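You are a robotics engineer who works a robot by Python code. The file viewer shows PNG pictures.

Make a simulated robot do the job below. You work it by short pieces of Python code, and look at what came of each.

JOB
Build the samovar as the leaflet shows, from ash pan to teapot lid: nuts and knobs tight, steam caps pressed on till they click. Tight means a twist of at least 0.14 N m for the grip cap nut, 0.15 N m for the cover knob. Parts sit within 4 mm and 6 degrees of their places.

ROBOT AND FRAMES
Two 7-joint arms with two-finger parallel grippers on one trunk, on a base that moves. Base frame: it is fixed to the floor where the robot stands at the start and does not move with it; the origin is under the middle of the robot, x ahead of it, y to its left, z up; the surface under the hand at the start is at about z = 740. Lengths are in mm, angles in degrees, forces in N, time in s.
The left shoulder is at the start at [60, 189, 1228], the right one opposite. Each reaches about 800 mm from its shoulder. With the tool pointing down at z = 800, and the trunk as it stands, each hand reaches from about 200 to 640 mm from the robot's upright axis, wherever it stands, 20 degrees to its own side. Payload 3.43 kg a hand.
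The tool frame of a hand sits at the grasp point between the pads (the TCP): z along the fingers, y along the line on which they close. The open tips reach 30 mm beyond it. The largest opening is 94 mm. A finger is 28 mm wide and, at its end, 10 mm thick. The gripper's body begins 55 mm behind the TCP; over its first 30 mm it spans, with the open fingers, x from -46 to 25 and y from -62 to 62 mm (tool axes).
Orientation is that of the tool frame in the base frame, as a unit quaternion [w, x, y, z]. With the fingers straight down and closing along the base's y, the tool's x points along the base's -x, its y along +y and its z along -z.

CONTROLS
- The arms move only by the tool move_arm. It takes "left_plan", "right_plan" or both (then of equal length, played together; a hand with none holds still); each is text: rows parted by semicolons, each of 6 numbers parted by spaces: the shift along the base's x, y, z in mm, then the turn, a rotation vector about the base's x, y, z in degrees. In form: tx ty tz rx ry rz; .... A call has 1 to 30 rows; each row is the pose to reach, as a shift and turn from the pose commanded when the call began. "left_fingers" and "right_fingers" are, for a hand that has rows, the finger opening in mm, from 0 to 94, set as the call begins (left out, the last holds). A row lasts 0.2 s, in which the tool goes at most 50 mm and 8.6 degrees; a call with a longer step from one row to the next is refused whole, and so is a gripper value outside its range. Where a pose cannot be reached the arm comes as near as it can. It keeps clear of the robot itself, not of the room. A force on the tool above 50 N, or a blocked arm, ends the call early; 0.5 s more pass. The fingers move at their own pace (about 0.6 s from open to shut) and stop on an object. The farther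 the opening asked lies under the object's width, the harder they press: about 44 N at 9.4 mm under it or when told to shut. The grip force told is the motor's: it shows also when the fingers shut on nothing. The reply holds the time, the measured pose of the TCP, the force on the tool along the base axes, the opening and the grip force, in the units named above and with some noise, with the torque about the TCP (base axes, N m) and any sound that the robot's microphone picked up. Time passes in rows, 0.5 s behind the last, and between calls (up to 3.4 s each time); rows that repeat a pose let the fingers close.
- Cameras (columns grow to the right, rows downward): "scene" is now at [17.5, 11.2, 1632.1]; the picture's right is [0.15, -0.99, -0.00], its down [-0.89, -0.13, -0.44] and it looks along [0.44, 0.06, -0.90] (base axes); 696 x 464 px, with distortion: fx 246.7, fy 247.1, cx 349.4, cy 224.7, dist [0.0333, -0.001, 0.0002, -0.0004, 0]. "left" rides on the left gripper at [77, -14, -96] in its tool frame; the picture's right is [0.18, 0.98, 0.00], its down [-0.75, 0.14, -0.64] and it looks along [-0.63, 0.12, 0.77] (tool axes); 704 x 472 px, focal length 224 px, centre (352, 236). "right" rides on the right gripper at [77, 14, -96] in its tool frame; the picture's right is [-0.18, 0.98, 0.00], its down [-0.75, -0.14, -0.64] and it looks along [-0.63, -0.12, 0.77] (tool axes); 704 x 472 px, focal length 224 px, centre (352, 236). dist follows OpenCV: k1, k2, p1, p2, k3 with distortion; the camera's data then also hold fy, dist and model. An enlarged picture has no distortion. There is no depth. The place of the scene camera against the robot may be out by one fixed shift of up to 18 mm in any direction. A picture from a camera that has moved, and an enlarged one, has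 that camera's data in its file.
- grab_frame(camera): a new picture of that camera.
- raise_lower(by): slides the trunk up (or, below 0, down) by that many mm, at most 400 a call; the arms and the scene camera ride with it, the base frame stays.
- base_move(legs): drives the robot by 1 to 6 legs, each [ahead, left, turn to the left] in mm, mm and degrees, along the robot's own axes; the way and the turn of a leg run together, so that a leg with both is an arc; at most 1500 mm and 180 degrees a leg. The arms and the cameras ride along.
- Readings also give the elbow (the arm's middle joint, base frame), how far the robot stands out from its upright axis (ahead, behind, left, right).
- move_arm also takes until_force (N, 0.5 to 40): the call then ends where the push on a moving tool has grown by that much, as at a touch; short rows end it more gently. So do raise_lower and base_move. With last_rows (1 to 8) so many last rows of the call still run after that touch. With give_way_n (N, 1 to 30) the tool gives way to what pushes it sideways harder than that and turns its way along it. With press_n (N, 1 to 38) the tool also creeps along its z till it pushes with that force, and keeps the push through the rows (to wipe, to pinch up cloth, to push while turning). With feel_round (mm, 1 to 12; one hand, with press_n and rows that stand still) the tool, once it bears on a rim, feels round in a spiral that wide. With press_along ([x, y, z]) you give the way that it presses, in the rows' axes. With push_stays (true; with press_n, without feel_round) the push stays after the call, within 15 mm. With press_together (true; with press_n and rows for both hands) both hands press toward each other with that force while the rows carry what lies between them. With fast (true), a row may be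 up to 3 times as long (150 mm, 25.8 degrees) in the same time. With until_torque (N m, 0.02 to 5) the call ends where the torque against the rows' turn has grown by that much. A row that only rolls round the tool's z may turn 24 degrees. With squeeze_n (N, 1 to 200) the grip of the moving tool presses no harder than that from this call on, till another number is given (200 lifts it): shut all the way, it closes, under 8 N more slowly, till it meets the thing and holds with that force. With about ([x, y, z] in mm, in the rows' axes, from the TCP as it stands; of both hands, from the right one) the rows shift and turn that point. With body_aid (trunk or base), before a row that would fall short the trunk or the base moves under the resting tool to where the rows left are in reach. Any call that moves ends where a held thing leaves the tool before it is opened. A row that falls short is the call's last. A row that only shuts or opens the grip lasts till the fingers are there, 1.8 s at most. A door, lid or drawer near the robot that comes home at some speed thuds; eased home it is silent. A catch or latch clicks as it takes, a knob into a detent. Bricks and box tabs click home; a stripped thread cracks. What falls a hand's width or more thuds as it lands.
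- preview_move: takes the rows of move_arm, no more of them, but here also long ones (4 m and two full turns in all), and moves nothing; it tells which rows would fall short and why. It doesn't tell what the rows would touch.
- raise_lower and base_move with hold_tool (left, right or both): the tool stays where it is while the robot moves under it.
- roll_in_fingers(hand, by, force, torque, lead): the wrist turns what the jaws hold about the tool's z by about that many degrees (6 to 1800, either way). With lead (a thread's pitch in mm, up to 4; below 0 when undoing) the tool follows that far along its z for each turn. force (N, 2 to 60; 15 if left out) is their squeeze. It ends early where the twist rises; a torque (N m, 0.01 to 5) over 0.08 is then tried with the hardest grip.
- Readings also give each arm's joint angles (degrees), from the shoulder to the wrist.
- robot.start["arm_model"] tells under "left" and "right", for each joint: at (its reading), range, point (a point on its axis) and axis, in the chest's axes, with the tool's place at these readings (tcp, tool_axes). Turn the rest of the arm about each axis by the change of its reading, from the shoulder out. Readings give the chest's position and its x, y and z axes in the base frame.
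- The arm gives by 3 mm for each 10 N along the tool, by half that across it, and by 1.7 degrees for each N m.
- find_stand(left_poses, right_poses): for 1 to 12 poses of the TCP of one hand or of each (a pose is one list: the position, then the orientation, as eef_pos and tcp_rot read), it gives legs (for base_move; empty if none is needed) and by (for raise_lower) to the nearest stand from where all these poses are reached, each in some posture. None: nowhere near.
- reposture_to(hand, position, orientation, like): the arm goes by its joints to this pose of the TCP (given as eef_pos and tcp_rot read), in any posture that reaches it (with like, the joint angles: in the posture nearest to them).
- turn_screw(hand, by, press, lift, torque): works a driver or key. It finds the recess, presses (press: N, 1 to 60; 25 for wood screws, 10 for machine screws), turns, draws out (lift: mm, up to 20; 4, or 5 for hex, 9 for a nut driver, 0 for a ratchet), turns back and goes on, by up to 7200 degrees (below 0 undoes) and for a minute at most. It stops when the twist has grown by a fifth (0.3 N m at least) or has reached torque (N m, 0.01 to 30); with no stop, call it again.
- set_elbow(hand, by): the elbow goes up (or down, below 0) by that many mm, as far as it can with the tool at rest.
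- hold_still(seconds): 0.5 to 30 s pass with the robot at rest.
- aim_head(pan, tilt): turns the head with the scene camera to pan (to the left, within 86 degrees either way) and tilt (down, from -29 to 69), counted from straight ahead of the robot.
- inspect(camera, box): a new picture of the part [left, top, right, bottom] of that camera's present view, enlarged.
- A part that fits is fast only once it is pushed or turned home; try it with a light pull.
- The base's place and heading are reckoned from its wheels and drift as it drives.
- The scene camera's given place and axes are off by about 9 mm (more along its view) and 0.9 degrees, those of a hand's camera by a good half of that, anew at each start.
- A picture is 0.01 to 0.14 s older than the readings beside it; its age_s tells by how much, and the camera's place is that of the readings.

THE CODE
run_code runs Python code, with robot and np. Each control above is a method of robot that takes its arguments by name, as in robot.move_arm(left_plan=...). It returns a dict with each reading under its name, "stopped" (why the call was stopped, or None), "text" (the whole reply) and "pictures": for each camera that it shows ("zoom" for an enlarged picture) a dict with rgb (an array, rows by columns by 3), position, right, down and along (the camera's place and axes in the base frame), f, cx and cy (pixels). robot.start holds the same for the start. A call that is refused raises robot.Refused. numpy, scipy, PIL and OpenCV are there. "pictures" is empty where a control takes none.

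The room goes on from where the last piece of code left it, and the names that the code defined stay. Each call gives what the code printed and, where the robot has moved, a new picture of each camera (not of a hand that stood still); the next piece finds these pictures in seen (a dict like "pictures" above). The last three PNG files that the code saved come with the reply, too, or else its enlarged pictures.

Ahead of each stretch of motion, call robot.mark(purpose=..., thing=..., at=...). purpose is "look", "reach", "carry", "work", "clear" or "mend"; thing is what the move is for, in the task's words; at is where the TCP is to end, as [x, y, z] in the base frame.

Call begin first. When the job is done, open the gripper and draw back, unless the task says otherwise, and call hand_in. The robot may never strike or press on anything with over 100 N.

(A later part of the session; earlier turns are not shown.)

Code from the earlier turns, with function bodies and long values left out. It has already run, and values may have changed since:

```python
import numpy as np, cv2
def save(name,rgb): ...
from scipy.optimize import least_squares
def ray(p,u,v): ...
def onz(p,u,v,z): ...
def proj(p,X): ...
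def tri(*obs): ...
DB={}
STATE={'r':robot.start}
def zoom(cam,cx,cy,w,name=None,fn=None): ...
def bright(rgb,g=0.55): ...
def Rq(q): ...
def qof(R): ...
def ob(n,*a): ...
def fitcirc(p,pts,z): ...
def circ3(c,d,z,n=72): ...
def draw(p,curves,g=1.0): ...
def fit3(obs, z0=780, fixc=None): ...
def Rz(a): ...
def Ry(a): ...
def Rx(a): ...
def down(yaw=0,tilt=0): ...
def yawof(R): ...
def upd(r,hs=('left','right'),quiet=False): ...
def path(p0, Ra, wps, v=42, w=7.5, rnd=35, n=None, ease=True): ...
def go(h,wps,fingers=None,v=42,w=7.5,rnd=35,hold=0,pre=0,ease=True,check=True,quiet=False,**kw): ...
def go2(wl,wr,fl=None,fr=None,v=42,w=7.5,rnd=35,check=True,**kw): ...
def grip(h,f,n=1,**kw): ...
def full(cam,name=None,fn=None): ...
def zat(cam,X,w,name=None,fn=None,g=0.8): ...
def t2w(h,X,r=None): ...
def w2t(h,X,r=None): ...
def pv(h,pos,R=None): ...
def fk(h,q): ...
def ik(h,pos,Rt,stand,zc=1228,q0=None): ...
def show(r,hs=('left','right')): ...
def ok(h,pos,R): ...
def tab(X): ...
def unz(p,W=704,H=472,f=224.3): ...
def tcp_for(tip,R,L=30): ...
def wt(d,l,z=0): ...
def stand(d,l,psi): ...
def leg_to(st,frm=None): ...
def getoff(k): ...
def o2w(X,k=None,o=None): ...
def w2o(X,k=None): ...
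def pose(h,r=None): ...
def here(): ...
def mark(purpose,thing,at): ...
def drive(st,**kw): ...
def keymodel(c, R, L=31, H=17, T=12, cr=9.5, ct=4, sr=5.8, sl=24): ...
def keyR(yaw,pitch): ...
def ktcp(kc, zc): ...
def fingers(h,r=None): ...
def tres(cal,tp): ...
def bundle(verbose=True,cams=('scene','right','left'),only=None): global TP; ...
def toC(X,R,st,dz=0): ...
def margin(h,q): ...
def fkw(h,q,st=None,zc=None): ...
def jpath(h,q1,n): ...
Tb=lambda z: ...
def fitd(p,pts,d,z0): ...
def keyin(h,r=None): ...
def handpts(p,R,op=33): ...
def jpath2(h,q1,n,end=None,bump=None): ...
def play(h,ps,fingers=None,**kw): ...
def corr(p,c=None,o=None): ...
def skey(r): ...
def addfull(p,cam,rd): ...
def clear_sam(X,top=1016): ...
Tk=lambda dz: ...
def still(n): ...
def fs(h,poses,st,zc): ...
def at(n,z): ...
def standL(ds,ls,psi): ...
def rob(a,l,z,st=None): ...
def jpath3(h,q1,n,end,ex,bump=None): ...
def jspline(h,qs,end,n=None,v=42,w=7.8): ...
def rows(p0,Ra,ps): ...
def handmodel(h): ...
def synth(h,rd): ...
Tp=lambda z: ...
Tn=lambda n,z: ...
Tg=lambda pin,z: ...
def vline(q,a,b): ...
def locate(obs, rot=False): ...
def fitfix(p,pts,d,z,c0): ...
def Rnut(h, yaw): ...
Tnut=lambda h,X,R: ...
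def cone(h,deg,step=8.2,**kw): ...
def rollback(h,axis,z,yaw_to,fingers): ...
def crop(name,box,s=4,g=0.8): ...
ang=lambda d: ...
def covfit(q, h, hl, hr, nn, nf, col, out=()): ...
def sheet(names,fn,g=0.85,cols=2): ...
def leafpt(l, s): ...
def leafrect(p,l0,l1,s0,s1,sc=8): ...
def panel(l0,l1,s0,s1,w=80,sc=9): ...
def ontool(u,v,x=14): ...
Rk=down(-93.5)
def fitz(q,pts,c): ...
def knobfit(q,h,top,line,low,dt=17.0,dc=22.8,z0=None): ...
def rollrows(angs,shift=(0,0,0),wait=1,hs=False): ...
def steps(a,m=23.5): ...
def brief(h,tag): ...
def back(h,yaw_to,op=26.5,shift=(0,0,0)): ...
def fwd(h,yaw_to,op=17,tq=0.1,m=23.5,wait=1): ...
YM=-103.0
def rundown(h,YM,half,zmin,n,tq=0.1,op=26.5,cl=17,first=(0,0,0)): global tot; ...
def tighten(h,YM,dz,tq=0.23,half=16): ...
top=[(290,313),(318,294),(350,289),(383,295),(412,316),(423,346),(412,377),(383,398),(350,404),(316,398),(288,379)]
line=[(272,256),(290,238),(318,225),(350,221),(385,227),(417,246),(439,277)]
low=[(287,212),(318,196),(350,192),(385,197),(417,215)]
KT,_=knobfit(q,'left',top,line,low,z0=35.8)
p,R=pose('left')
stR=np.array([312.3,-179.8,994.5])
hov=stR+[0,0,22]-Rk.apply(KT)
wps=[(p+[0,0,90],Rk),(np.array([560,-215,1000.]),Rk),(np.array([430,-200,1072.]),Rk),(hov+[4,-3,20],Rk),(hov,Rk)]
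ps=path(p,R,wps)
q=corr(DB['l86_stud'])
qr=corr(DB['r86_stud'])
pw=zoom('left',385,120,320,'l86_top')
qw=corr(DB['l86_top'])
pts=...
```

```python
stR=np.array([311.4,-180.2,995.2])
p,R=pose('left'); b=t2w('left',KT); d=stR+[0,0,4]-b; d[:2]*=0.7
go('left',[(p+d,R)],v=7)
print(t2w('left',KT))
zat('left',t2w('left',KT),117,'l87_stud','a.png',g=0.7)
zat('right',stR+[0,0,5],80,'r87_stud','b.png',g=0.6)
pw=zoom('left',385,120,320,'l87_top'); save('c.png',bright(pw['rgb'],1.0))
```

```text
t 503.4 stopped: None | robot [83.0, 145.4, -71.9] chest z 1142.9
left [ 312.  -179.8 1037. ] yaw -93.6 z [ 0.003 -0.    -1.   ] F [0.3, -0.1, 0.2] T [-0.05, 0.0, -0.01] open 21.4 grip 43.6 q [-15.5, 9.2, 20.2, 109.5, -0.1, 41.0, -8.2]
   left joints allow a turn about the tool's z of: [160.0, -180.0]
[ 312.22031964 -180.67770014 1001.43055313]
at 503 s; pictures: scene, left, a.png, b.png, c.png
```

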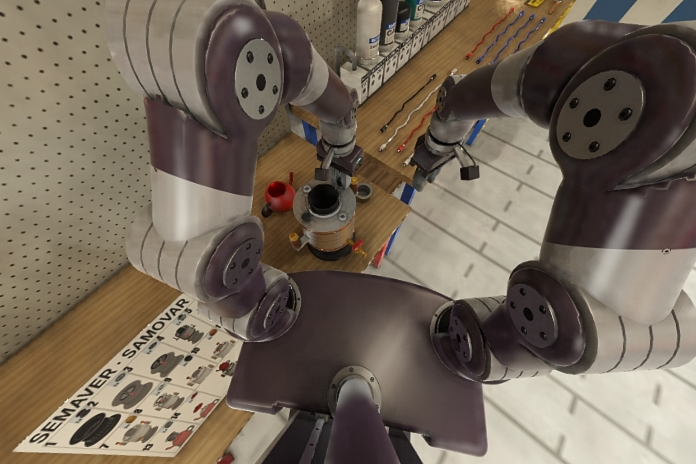

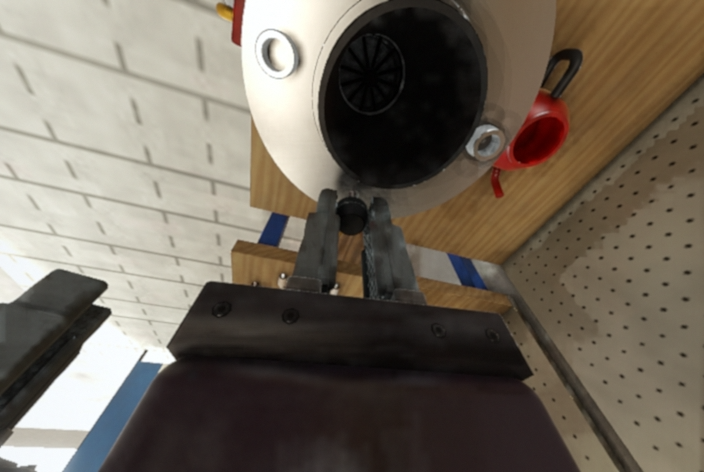

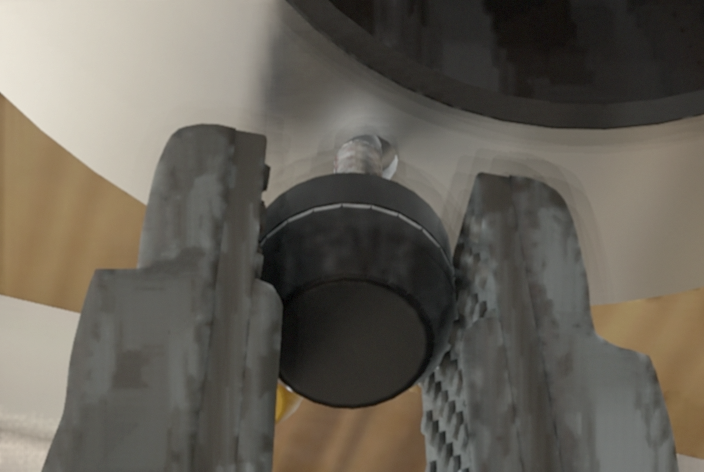

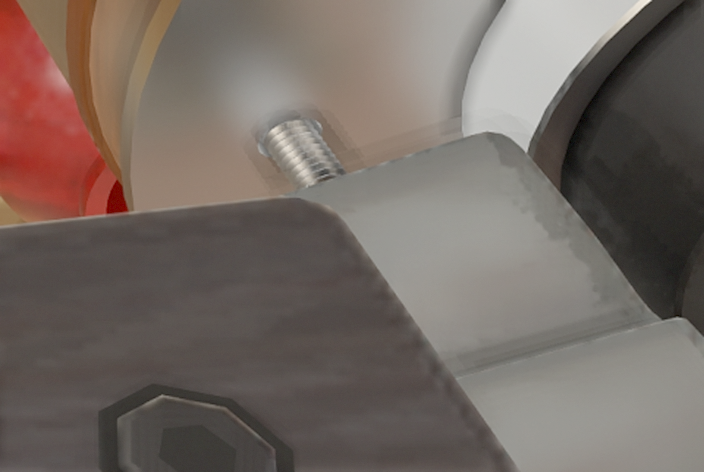

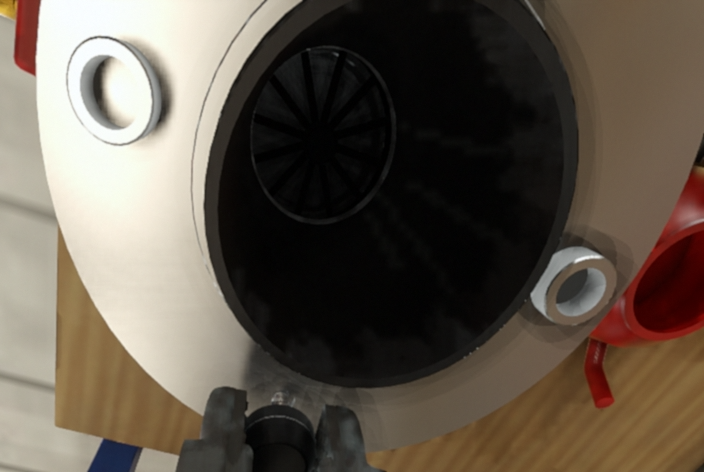

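```python
A0=onz(qw,129,106,994);B0=onz(qw,548,283.5,994); s0=onz(corr(DB['l86_stud']),353,154,995.2)
q7=corr(DB['l87_top'])
def shiftfit(q,pairs):
    s=least_squares(lambda t:np.concatenate([proj(q,X+t)[0]-np.array(uv) for X,uv in pairs]),np.zeros(3)); return s.x,np.abs(s.fun).max()
t,e=shiftfit(q7,[(A0,(109,90)),(B0,(581,290))]); print(t,e,s0+t,t2w('left',KT))
q=corr(DB['l87_stud']); print(proj(q,s0+t-[0,0,11]),proj(q,s0+t))
```

```text
[1.20917215 1.28442212 1.71272026] 0.7833141422878498 [ 312.58926664 -178.90847872  996.91272026] [ 312.22031964 -180.67770014 1001.43055313]
[[356.1384152  155.42180059]] [[356.74456429 201.67952348]]
at 503 s; pictures: none, as the robot has not moved
```

```python
def onx(q,u,v,x):
    o,d=ray(q,u,v); return o+d*(x-o[0])/d[0]
q6=corr(DB['r86_stud']); q7r=corr(DB['r87_stud'])
a=onx(q6,548,245,291); b=onx(q7r,492,132,292); sa=onx(q6,311,166,311.4); sb=onx(q7r,290,137,311.4); print(a-sa,b-sb,(b-sb)-(a-sa))
```

```text
[-20.4         17.12354945  40.78632425] [-19.4         13.94570866  21.33507664] [  1.          -3.17784079 -19.45124761]
at 503 s; pictures: none, as the robot has not moved
```

```python
p,R=pose('left'); d=np.array([0.2,1.4,0])
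play('left',[(p+d,R)]*11,press_n=4)
print(t2w('left',KT))
zat('left',t2w('left',KT),117,'l88_stud','a.png',g=0.7)
zat('right',stR+[0,0,5],80,'r88_stud','b.png',g=0.6)
```

```text
t 506.0 stopped: None | robot [83.1, 145.4, -71.9] chest z 1142.9
left [ 312.  -179.3 1027. ] yaw -93.6 z [ 0.003 -0.003 -1.   ] F [1.4, -2.2, 1.4] T [-0.08, -0.05, 0.0] open 21.4 grip 44.1 q [-15.5, 9.6, 21.1, 109.9, -0.3, 39.0, -8.1]
   left_mean force: [0.28, -0.68, 1.2] | left joints allow a turn about the tool's z of: [160.0, -180.0]
[ 312.19923403 -180.27864397  991.43315104]
at 506 s; pictures: scene, left, a.png, b.png
```

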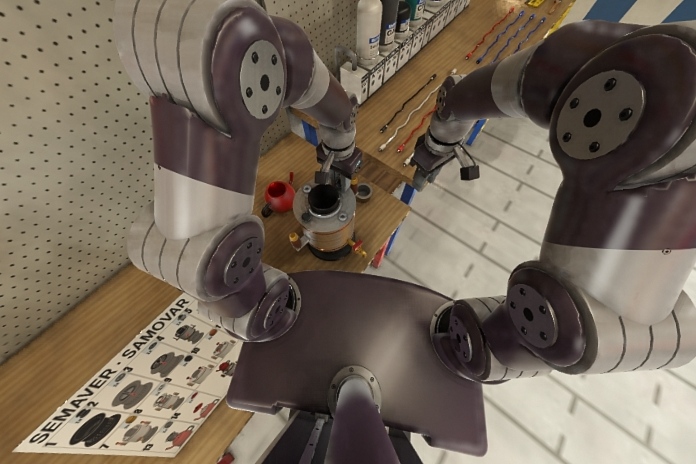

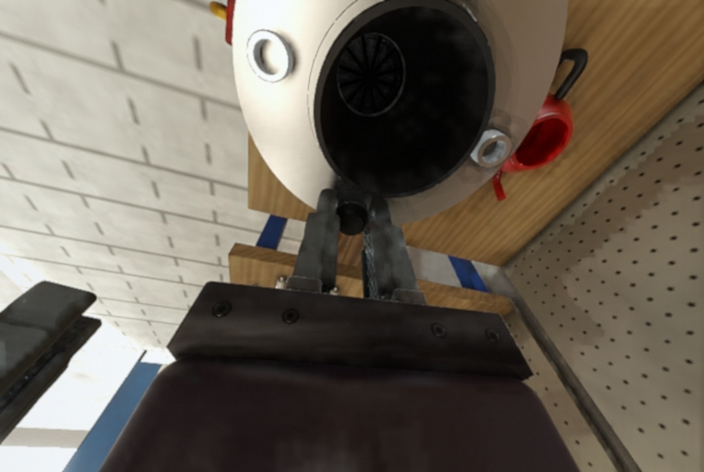

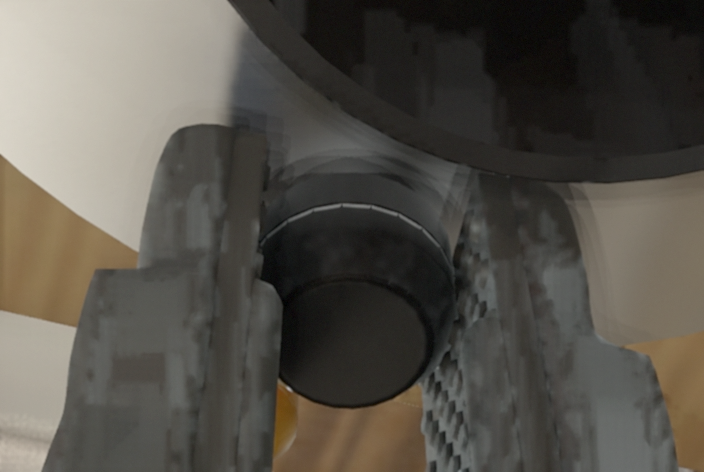

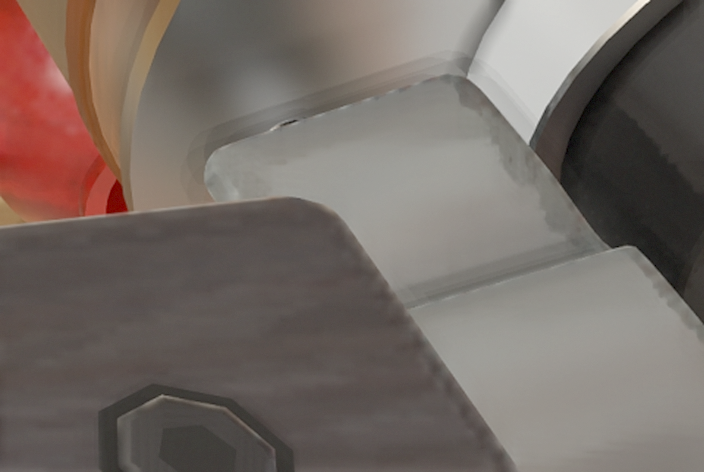

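```python
p,R=pose('left')
mark('work','cover knob',p-[0,0,2])
d=np.array([0.2,-0.4,0])
play('left',[(p+d,Rz(-a)*R) for a in (0,0,7,14,21,27,27)],press_n=4)
print(t2w('left',KT))
pw=zoom('left',352,130,420,'l89_top'); save('c.png',bright(pw['rgb'],1.0))
zat('right',stR+[0,0,5],80,'r89_stud','b.png',g=0.6)
```

```text
t 507.6 stopped: None | robot [83.0, 145.4, -71.9] chest z 1143.0
left [ 310.6 -180.2 1023.5] yaw -120.3 z [ 0.    -0.004 -1.   ] F [0.9, -4.0, 3.6] T [0.04, 0.01, 0.03] open 21.4 grip 43.7 q [-15.3, 10.0, 21.5, 109.7, 0.1, 38.5, -35.3]
   left joints allow a turn about the tool's z of: [130.0, -200.0]
[ 310.33959326 -181.15851144  987.93400132]
at 508 s; pictures: scene, left, c.png, b.png
```

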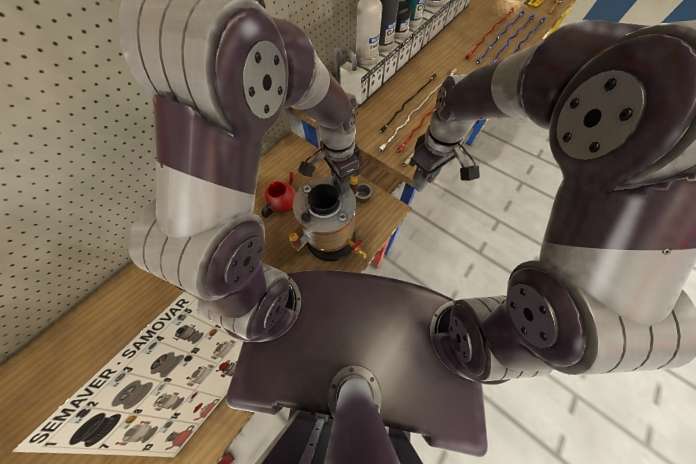

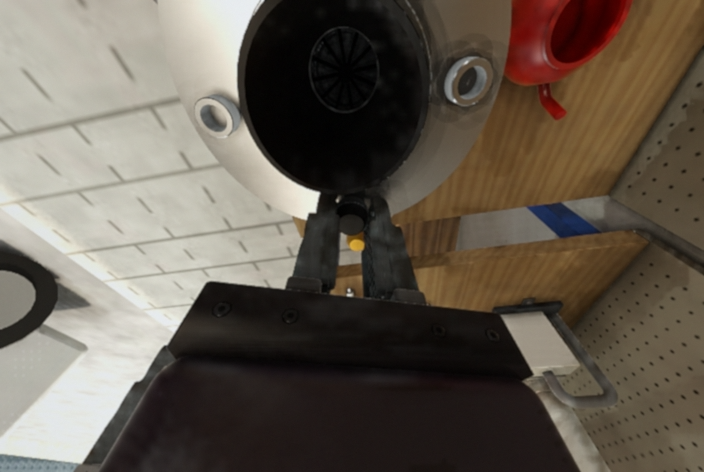

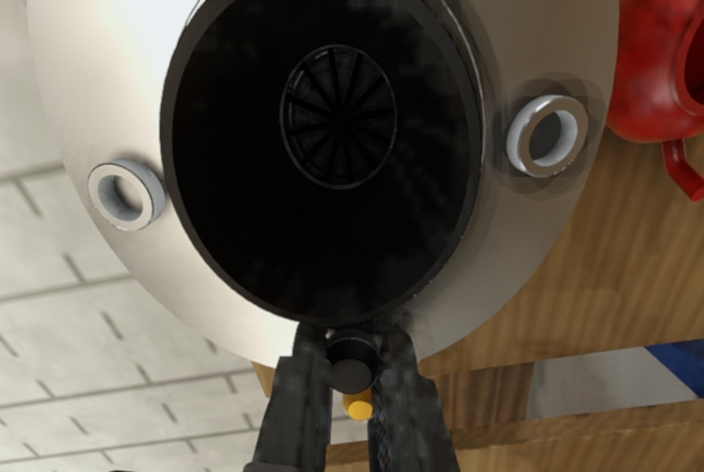

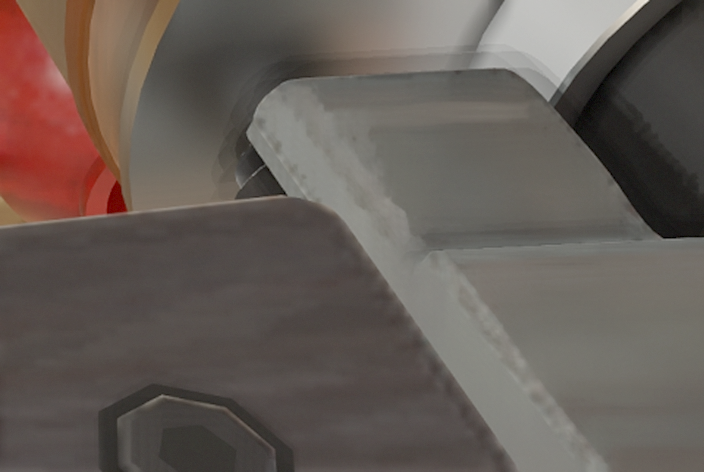

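```python
tot=27
back('left',YM+34,shift=(0,-1.1,5.2))
zat('left',t2w('left',KT),160,'l90_stud','a.png',g=0.6)
zat('right',stR+[0,0,5],80,'r90_stud','b.png',g=0.6)
```

```text
back t510 [ 312.9 -181.8 1025. ] yaw -68.9 F [ 1.  -1.9  0.2] Tz -0.07 op 26.0 g 0.4 None
at 510 s; pictures: scene, left, a.png, b.png
```

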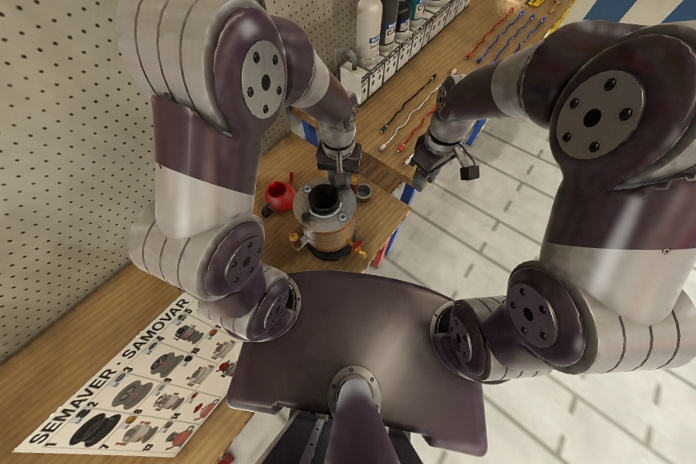

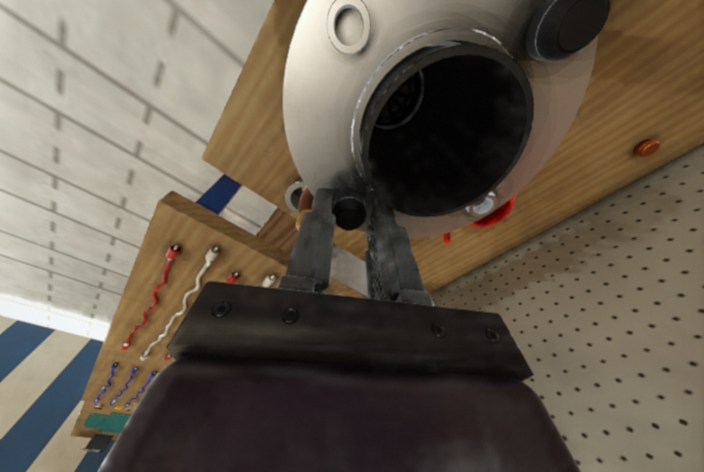

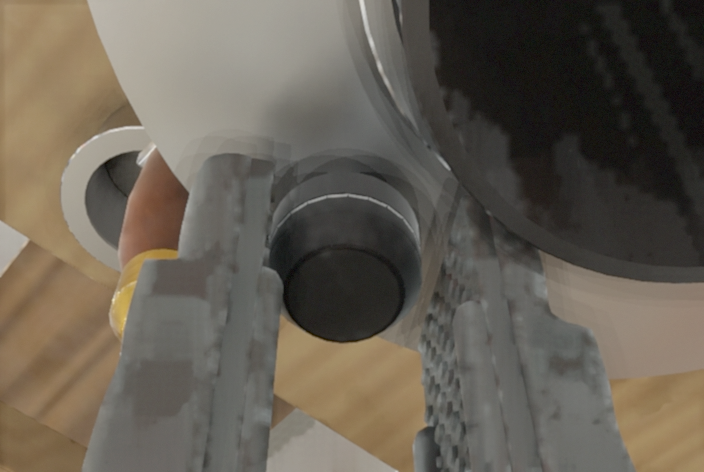

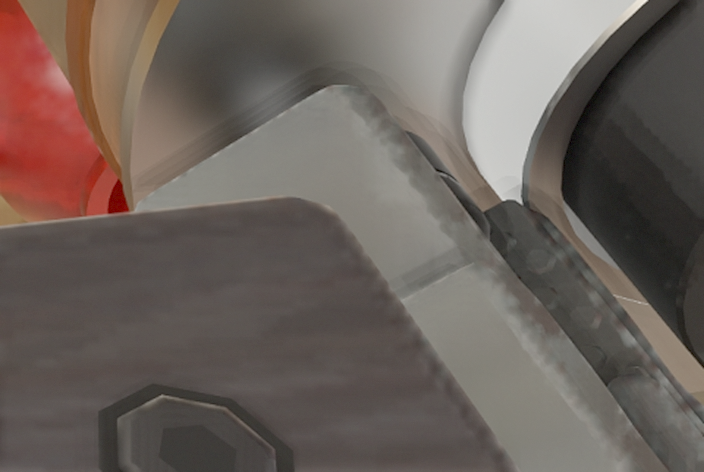

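```python
q=corr(DB['l90_stud'])
kt,e=knobfit(q,'left',[(284,292),(294,265),(319,248),(345,244),(371,249),(395,267),(405,292),(396,319),(372,337),(345,342),(318,337),(293,318)],[(274,228),(292,210),(318,198),(347,195),(375,200),(402,215),(416,235)],[(293,190),(318,175),(347,171),(377,176),(402,192)]); print(kt,e,t2w('left',kt))
p,R=pose('left'); d=R.apply([kt[0]*0.5,kt[1]*0.6,0])+[0,0,3.2]; print(d)
play('left',[(p+d,R)])
zat('left',t2w('left',KT),160,'l91_stud','a.png',g=0.6)
zat('right',stR+[0,0,5],80,'r91_stud','b.png',g=0.6)
```

```text
[ 0.92 -1.59 38.22] 0.34 [ 311.15497754 -181.46449026  986.7752903 ]
[-1.05560968  0.08599967  3.19712494]
t 510.4 stopped: None | robot [83.0, 145.4, -71.9] chest z 1142.9
left [ 312.6 -179.6 1029.1] yaw -69.1 z [ 0.003  0.001 -1.   ] F [0.1, -0.1, 0.6] T [0.03, 0.01, 0.01] open 26.0 grip 0.1 q [-15.4, 9.4, 21.1, 109.4, -0.1, 40.1, 16.2]
   left joints allow a turn about the tool's z of: [180.0, -150.0]
at 510 s; pictures: scene, left, a.png, b.png
```

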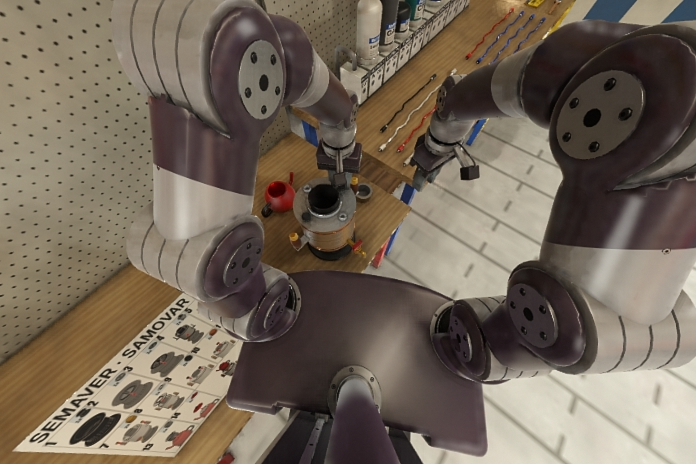

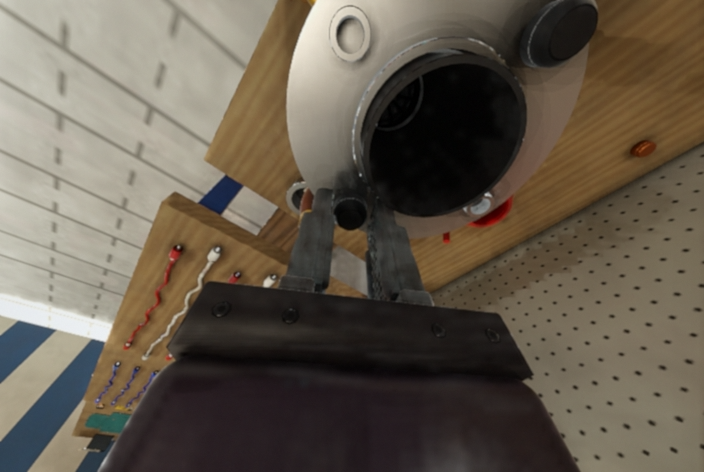

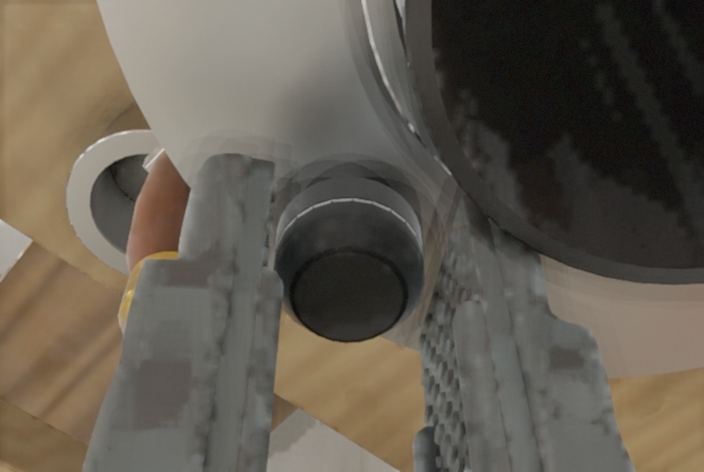

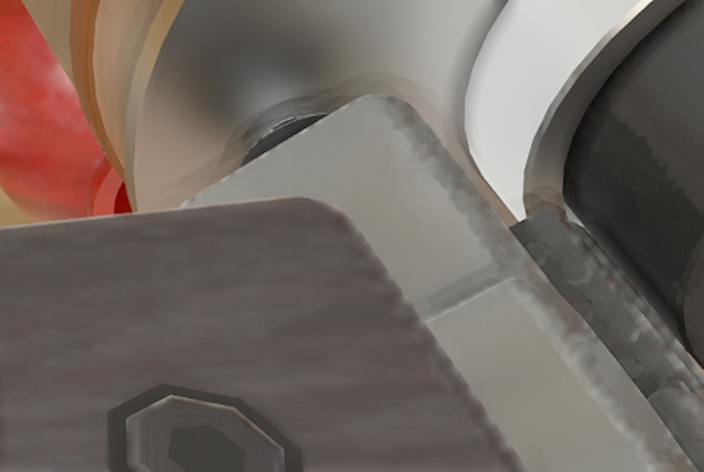

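```python
q=corr(DB['l91_stud'])
kt,e=knobfit(q,'left',[(290,295),(300,269),(324,253),(349,249),(374,254),(397,271),(407,295),(398,321),(375,338),(349,342),(323,337),(299,320)],[(279,231),(296,213),(322,202),(350,199),(378,204),(404,218),(419,239)],[(298,194),(322,180),(350,176),(380,181),(404,196)]); print(kt,e,t2w('left',kt))
p,R=pose('left'); d=R.apply([kt[0]*0.7,kt[1]*0.5,0]); print(d)
y0=yawof(R)
r=upd(robot.move_arm(left_plan=rollrows(steps(YM-34-y0),shift=d,wait=0),left_fingers=17,until_torque=0.1),quiet=True); brief('left','fwd '); tot+=68
if not r['stopped']: print(rundown('left',YM,34,1027.0,6),tot)
zat('left',t2w('left',KT),160,'l92_stud','a.png',g=0.6)
zat('right',stR+[0,0,5],80,'r92_stud','b.png',g=0.6)
```

```text
[-1.37 -0.61 41.1 ] 0.44 [ 312.6096751  -181.0565989   987.99908926]
[ 5.76185904e-02 -1.00468200e+00 -4.12043213e-04]
fwd  t512 [ 312.  -180.1 1029.8] yaw -137.4 F [ 0.8  3.6 -0.1] Tz 0.0 op 21.5 g 19.3 None
back t513 [ 311.2 -181.3 1028.4] yaw -68.5 F [ 0.  -0.5 -0.3] Tz -0.01 op 26.7 g 0.1 None
fwd  t515 [ 310.8 -181.6 1028. ] yaw -137.6 F [-2.7 -0.6 -0.6] Tz 0.06 op 21.6 g 24.0 None
back t516 [ 311.8 -181.6 1028.9] yaw -68.5 F [-0.3 -0.  -0.1] Tz 0.01 op 26.6 g 0.0 None
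fwd  t518 [ 312.4 -181.5 1028.6] yaw -137.2 F [ 1.4 -1.9  0.3] Tz 0.06 op 21.7 g 20.6 None
back t519 [ 310.5 -179.2 1028.5] yaw -68.9 F [ 0.7 -0.3  0.3] Tz 0.0 op 26.5 g 0.2 None
fwd  t521 [ 311.  -179.8 1028.9] yaw -137.2 F [-0.2  1.8  2.6] Tz 0.03 op 21.6 g 21.3 None
back t522 [ 311.3 -180.2 1028.9] yaw -68.4 F [-0.4 -0.1  0.3] Tz 0.0 op 26.4 g 0.0 None
fwd  t524 [ 311.8 -180.3 1028.8] yaw -137.5 F [ 0.2 -0.2  0.4] Tz -0.01 op 21.4 g 17.0 None
back t526 [ 309.7 -181.5 1029.1] yaw -69.0 F [-0.   0.2 -0.1] Tz 0.02 op 26.4 g 0.1 None
fwd  t528 [ 312.6 -182.  1028.9] yaw -137.0 F [-1.5 -0.6 -0.5] Tz 0.04 op 21.5 g 17.3 None
back t529 [ 312.9 -182.9 1028.9] yaw -68.8 F [-0.7 -0.3 -0.8] Tz -0.02 op 26.3 g 0.0 None
fwd  t531 [ 310.9 -181.9 1028.2] yaw -137.6 F [ 0.4 -4.   0. ] Tz 0.03 op 22.1 g 19.1 None
n 506.95364270122434
at 531 s; pictures: scene, left, a.png, b.png
```

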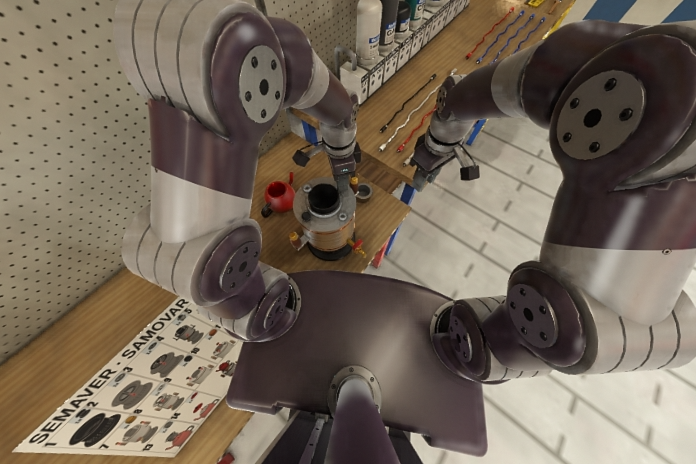

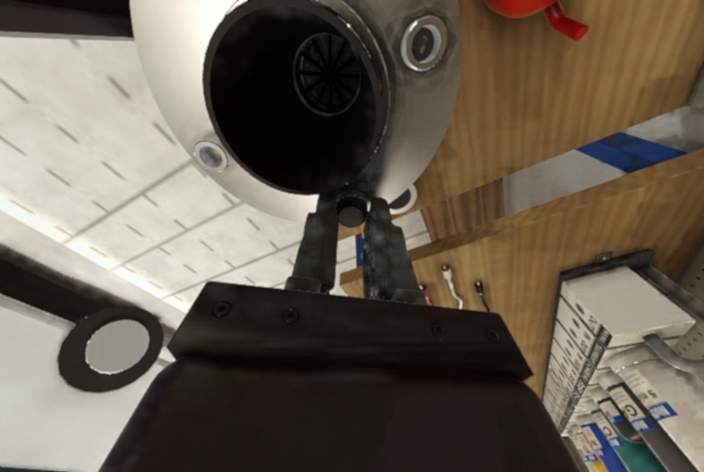

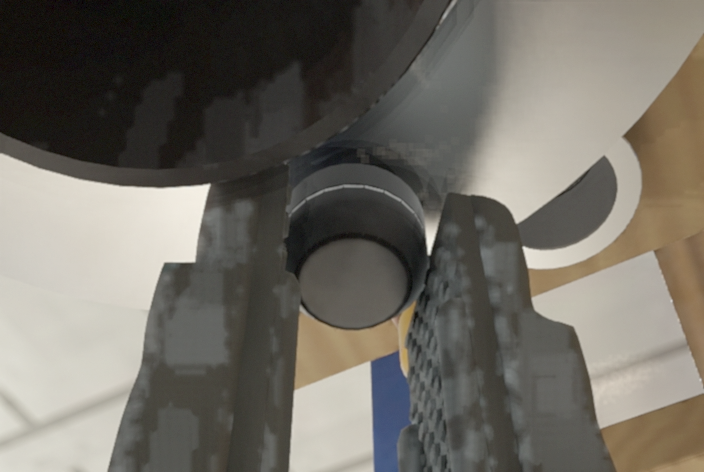

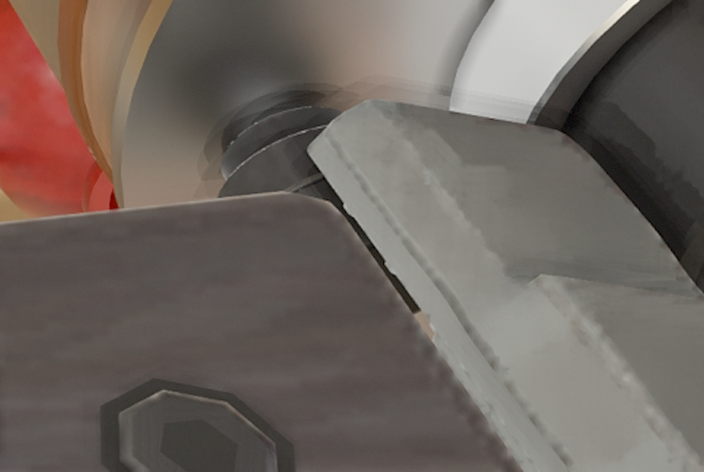

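```python
res=rundown('left',YM,34,1026.6,16,first=(0,0,-0.4)); print(res,tot)
zat('left',t2w('left',KT),160,'l93_stud','a.png',g=0.6)
zat('right',stR+[0,0,5],80,'r93_stud','b.png',g=0.6)
print([l for l in STATE['r']['text'].split('\n') if 'sound' in l or 'stopped' in l])
```

```text
back t532 [ 312.1 -180.8 1026.9] yaw -68.2 F [0.5 0.6 0. ] Tz 0.01 op 26.8 g 0.0 None
fwd  t534 [ 312.  -180.9 1028.8] yaw -137.5 F [2.6 1.8 1.5] Tz 0.03 op 21.4 g 21.2 None
back t536 [ 312.  -182.  1028.1] yaw -68.9 F [-0.4 -0.6  0.4] Tz -0.03 op 26.6 g 0.0 None
fwd  t537 [ 311.3 -182.4 1028.1] yaw -137.2 F [ 2.2 -2.1  1.9] Tz 0.05 op 21.1 g 20.7 None
back t538 [ 312.4 -181.6 1028.2] yaw -68.5 F [-0.   0.2 -0.2] Tz -0.01 op 26.3 g 0.1 None
fwd  t540 [ 312.3 -182.  1027.8] yaw -137.6 F [ 1.9 -2.3 -1.1] Tz 0.01 op 21.8 g 19.7 None
back t542 [ 311.1 -179.4 1028.8] yaw -68.7 F [ 0.7 -0.6  1.1] Tz -0.03 op 27.0 g 0.1 None
fwd  t543 [ 312.3 -180.  1028.1] yaw -137.2 F [1.6 0.7 0.2] Tz -0.01 op 21.7 g 20.0 None
back t545 [ 312.3 -180.  1028.3] yaw -68.5 F [-0.6 -0.8  0. ] Tz -0.03 op 26.4 g 0.1 None
fwd  t546 [ 312.5 -180.5 1028.2] yaw -137.5 F [ 2.7 -1.6 -0.3] Tz -0.03 op 21.3 g 17.4 None
back t548 [ 312.  -180.4 1028.5] yaw -68.6 F [-0.1 -0.   0.7] Tz 0.0 op 26.0 g 0.0 None
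fwd  t549 [ 310.8 -182.2 1028.4] yaw -137.4 F [ 1.3 -2.4 -0.3] Tz 0.03 op 21.4 g 18.2 None
back t550 [ 311.7 -180.1 1028.8] yaw -68.6 F [-0.3 -0.5 -0.6] Tz 0.02 op 26.4 g 0.0 None
fwd  t552 [ 312.2 -180.4 1028.3] yaw -137.2 F [ 1.4 -0.7  0.6] Tz 0.0 op 22.0 g 19.0 None
back t553 [ 312.5 -180.8 1028.1] yaw -68.8 F [ 0.  -0.3  0.6] Tz 0.01 op 26.6 g 0.0 None
fwd  t555 [ 312.1 -181.  1027.7] yaw -137.5 F [ 1.1 -2.6  0.1] Tz 0.04 op 21.4 g 20.4 None
back t556 [ 310.7 -182.2 1029.6] yaw -68.8 F [ 0.3 -0.1  0.2] Tz 0.01 op 26.2 g 0.1 None
fwd  t558 [ 311.2 -182.2 1029.6] yaw -137.0 F [1.  0.5 2.4] Tz 0.04 op 21.6 g 17.3 None
back t559 [ 311.  -180.8 1028.1] yaw -68.9 F [-0.   0.2  0.5] Tz -0.01 op 26.4 g 0.0 None
fwd  t561 [ 311.7 -180.9 1026.4] yaw -137.4 F [0.5 0.4 0.1] Tz 0.01 op 21.5 g 18.3 None
back t562 [ 311.4 -180.6 1028.1] yaw -68.8 F [0.7 0.2 0.2] Tz 0.0 op 26.5 g 0.1 None
fwd  t565 [ 310.2 -181.8 1027.4] yaw -137.0 F [ 0.3  1.1 -1.3] Tz -0.01 op 21.5 g 21.7 None
back t566 [ 312.1 -180.6 1028.6] yaw -69.0 F [-2.1 -0.4 -0.9] Tz 0.0 op 26.9 g 1.4 None
fwd  t568 [ 311.4 -181.9 1030.5] yaw -136.9 F [ 2.4 -1.7  2.1] Tz 0.0 op 21.3 g 20.8 None
back t570 [ 309.3 -181.1 1028.5] yaw -69.2 F [ 0.1 -0.7  0.4] Tz 0.0 op 26.2 g 0.0 None
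fwd  t572 [ 312.1 -180.9 1027.7] yaw -137.2 F [ 2.3 -2.5 -0.7] Tz 0.03 op 21.5 g 18.4 None
back t573 [ 310.4 -180.8 1030.4] yaw -68.6 F [ 0.1 -0.1 -0.4] Tz -0.03 op 26.7 g 0.1 None
fwd  t574 [ 309.8 -182.4 1029.1] yaw -137.2 F [ 2.3 -2.2  2.1] Tz 0.05 op 21.8 g 18.4 None
back t576 [ 310.2 -180.9 1029.2] yaw -68.8 F [0.2 0.8 0.3] Tz 0.03 op 26.7 g 0.0 None
fwd  t578 [ 311.1 -180.1 1028.8] yaw -74.2 F [-0.9  2.   0.1] Tz 0.02 op 21.3 g 21.1 stopped in row 3 (left hand): the torque grew by the amount asked; the
tight 1472.2295205097043
['stopped in row 3 (left hand): the torque grew by the amount asked; the commanded pose is now the measured one']
at 578 s; pictures: scene, left, a.png, b.png
```

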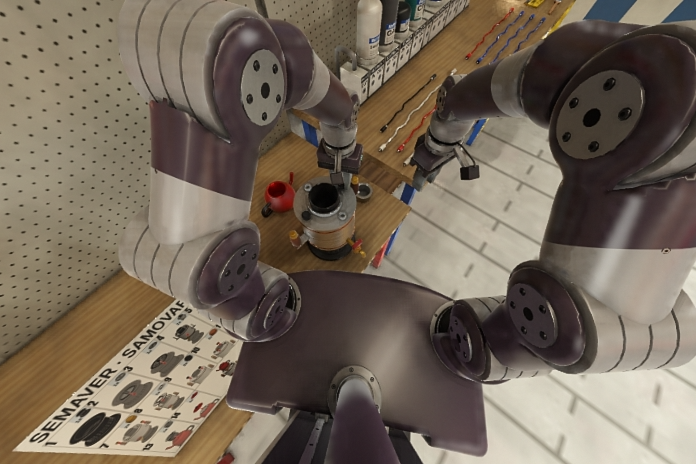

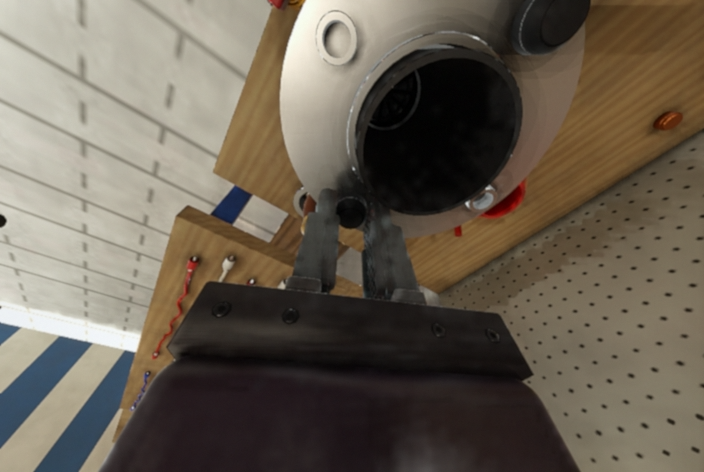

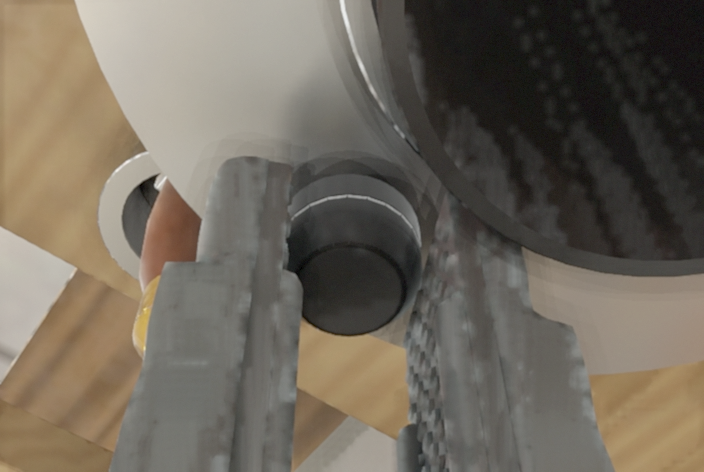

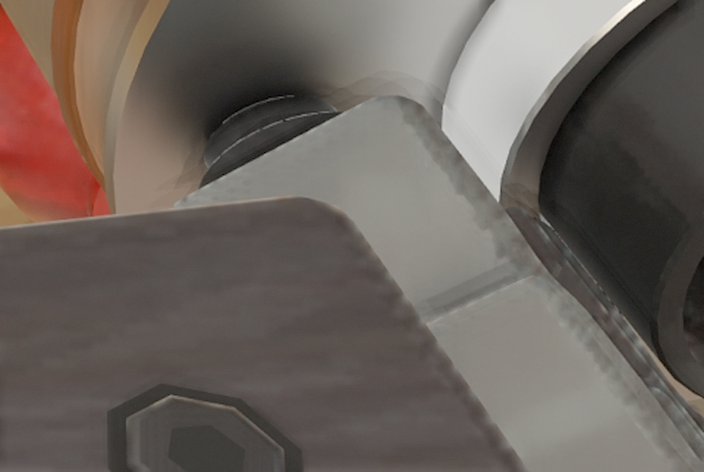

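```python
r=tighten('left',YM,-6.0,half=14)
zat('left',t2w('left',KT),160,'l94_stud','a.png',g=0.6)
zat('right',stR+[0,0,5],80,'r94_stud','b.png',g=0.6)
zat('scene',[327,-118,850],150,'s94_top','c.png')
```

```text
back t579 [ 311.8 -181.6 1021.5] yaw -88.9 F [0.7 0.4 0.6] Tz 0.01 op 26.3 g 0.0 None
tight t584 [ 311.5 -181.8 1021.8] yaw -111.5 F [ 1.3  1.  -0.1] Tz -0.13 op 21.4 g 44.0 stopped in row 14 (left hand): the torque grew by the amount asked; th
['stopped in row 14 (left hand): the torque grew by the amount asked; the commanded pose is now the measured one']
at 584 s; pictures: scene, left, a.png, b.png, c.png
```

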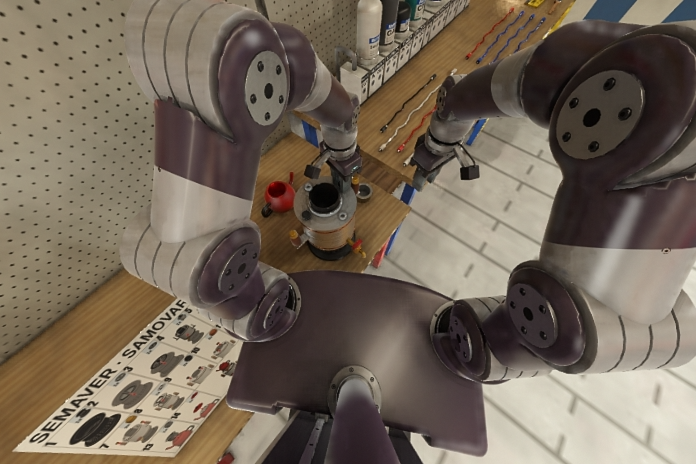

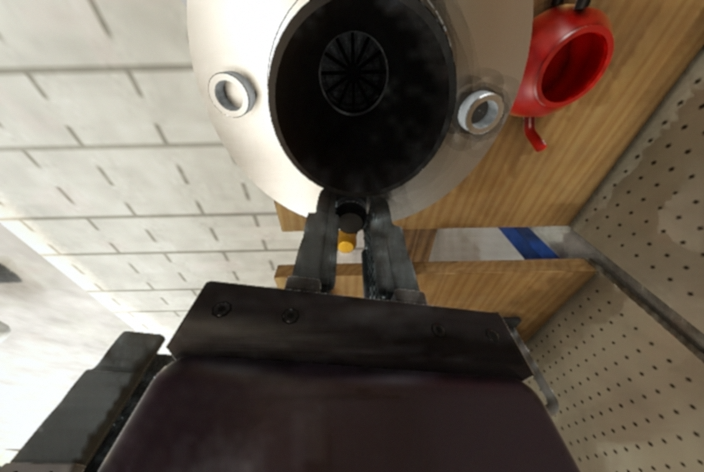

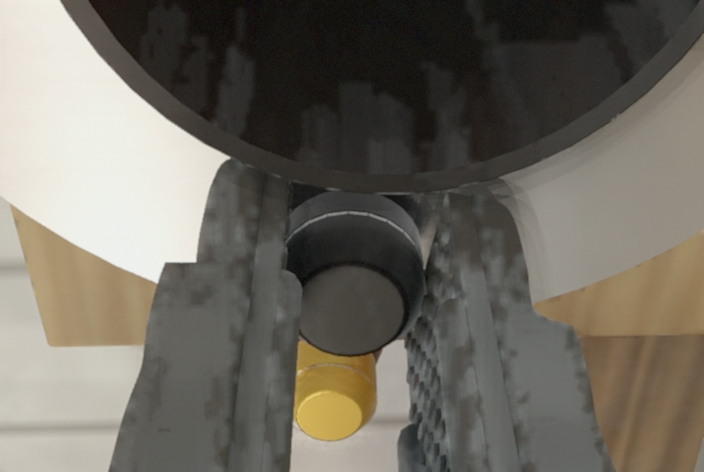

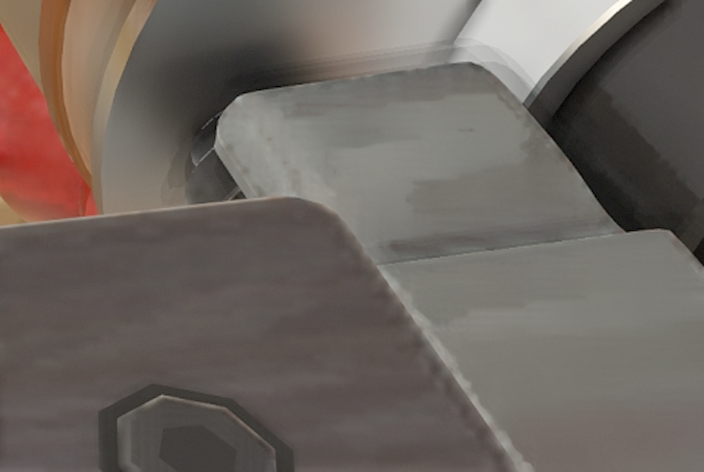

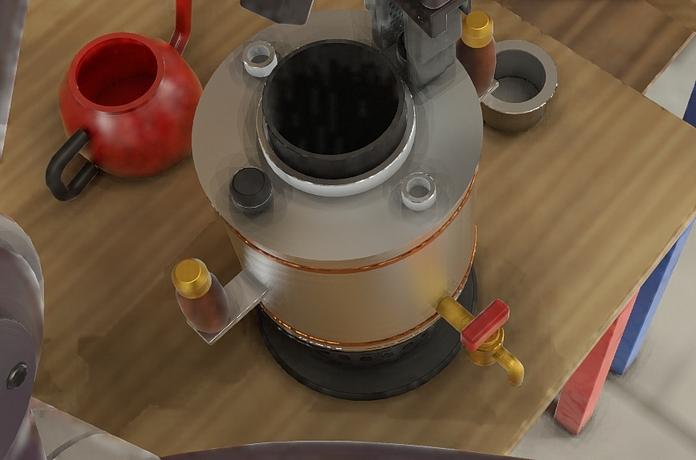

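```python
pw=zoom('left',352,130,420,'l94_top'); save('a.png',bright(pw['rgb'],1.0))
a=zat('scene',[327,-118,990],117,'s94_top2','b.png')
sheet(['s68_top','s94_top','s83_top','s94_top2'],'c.png')
```

```text
at 584 s; pictures: a.png, b.png, c.png
```

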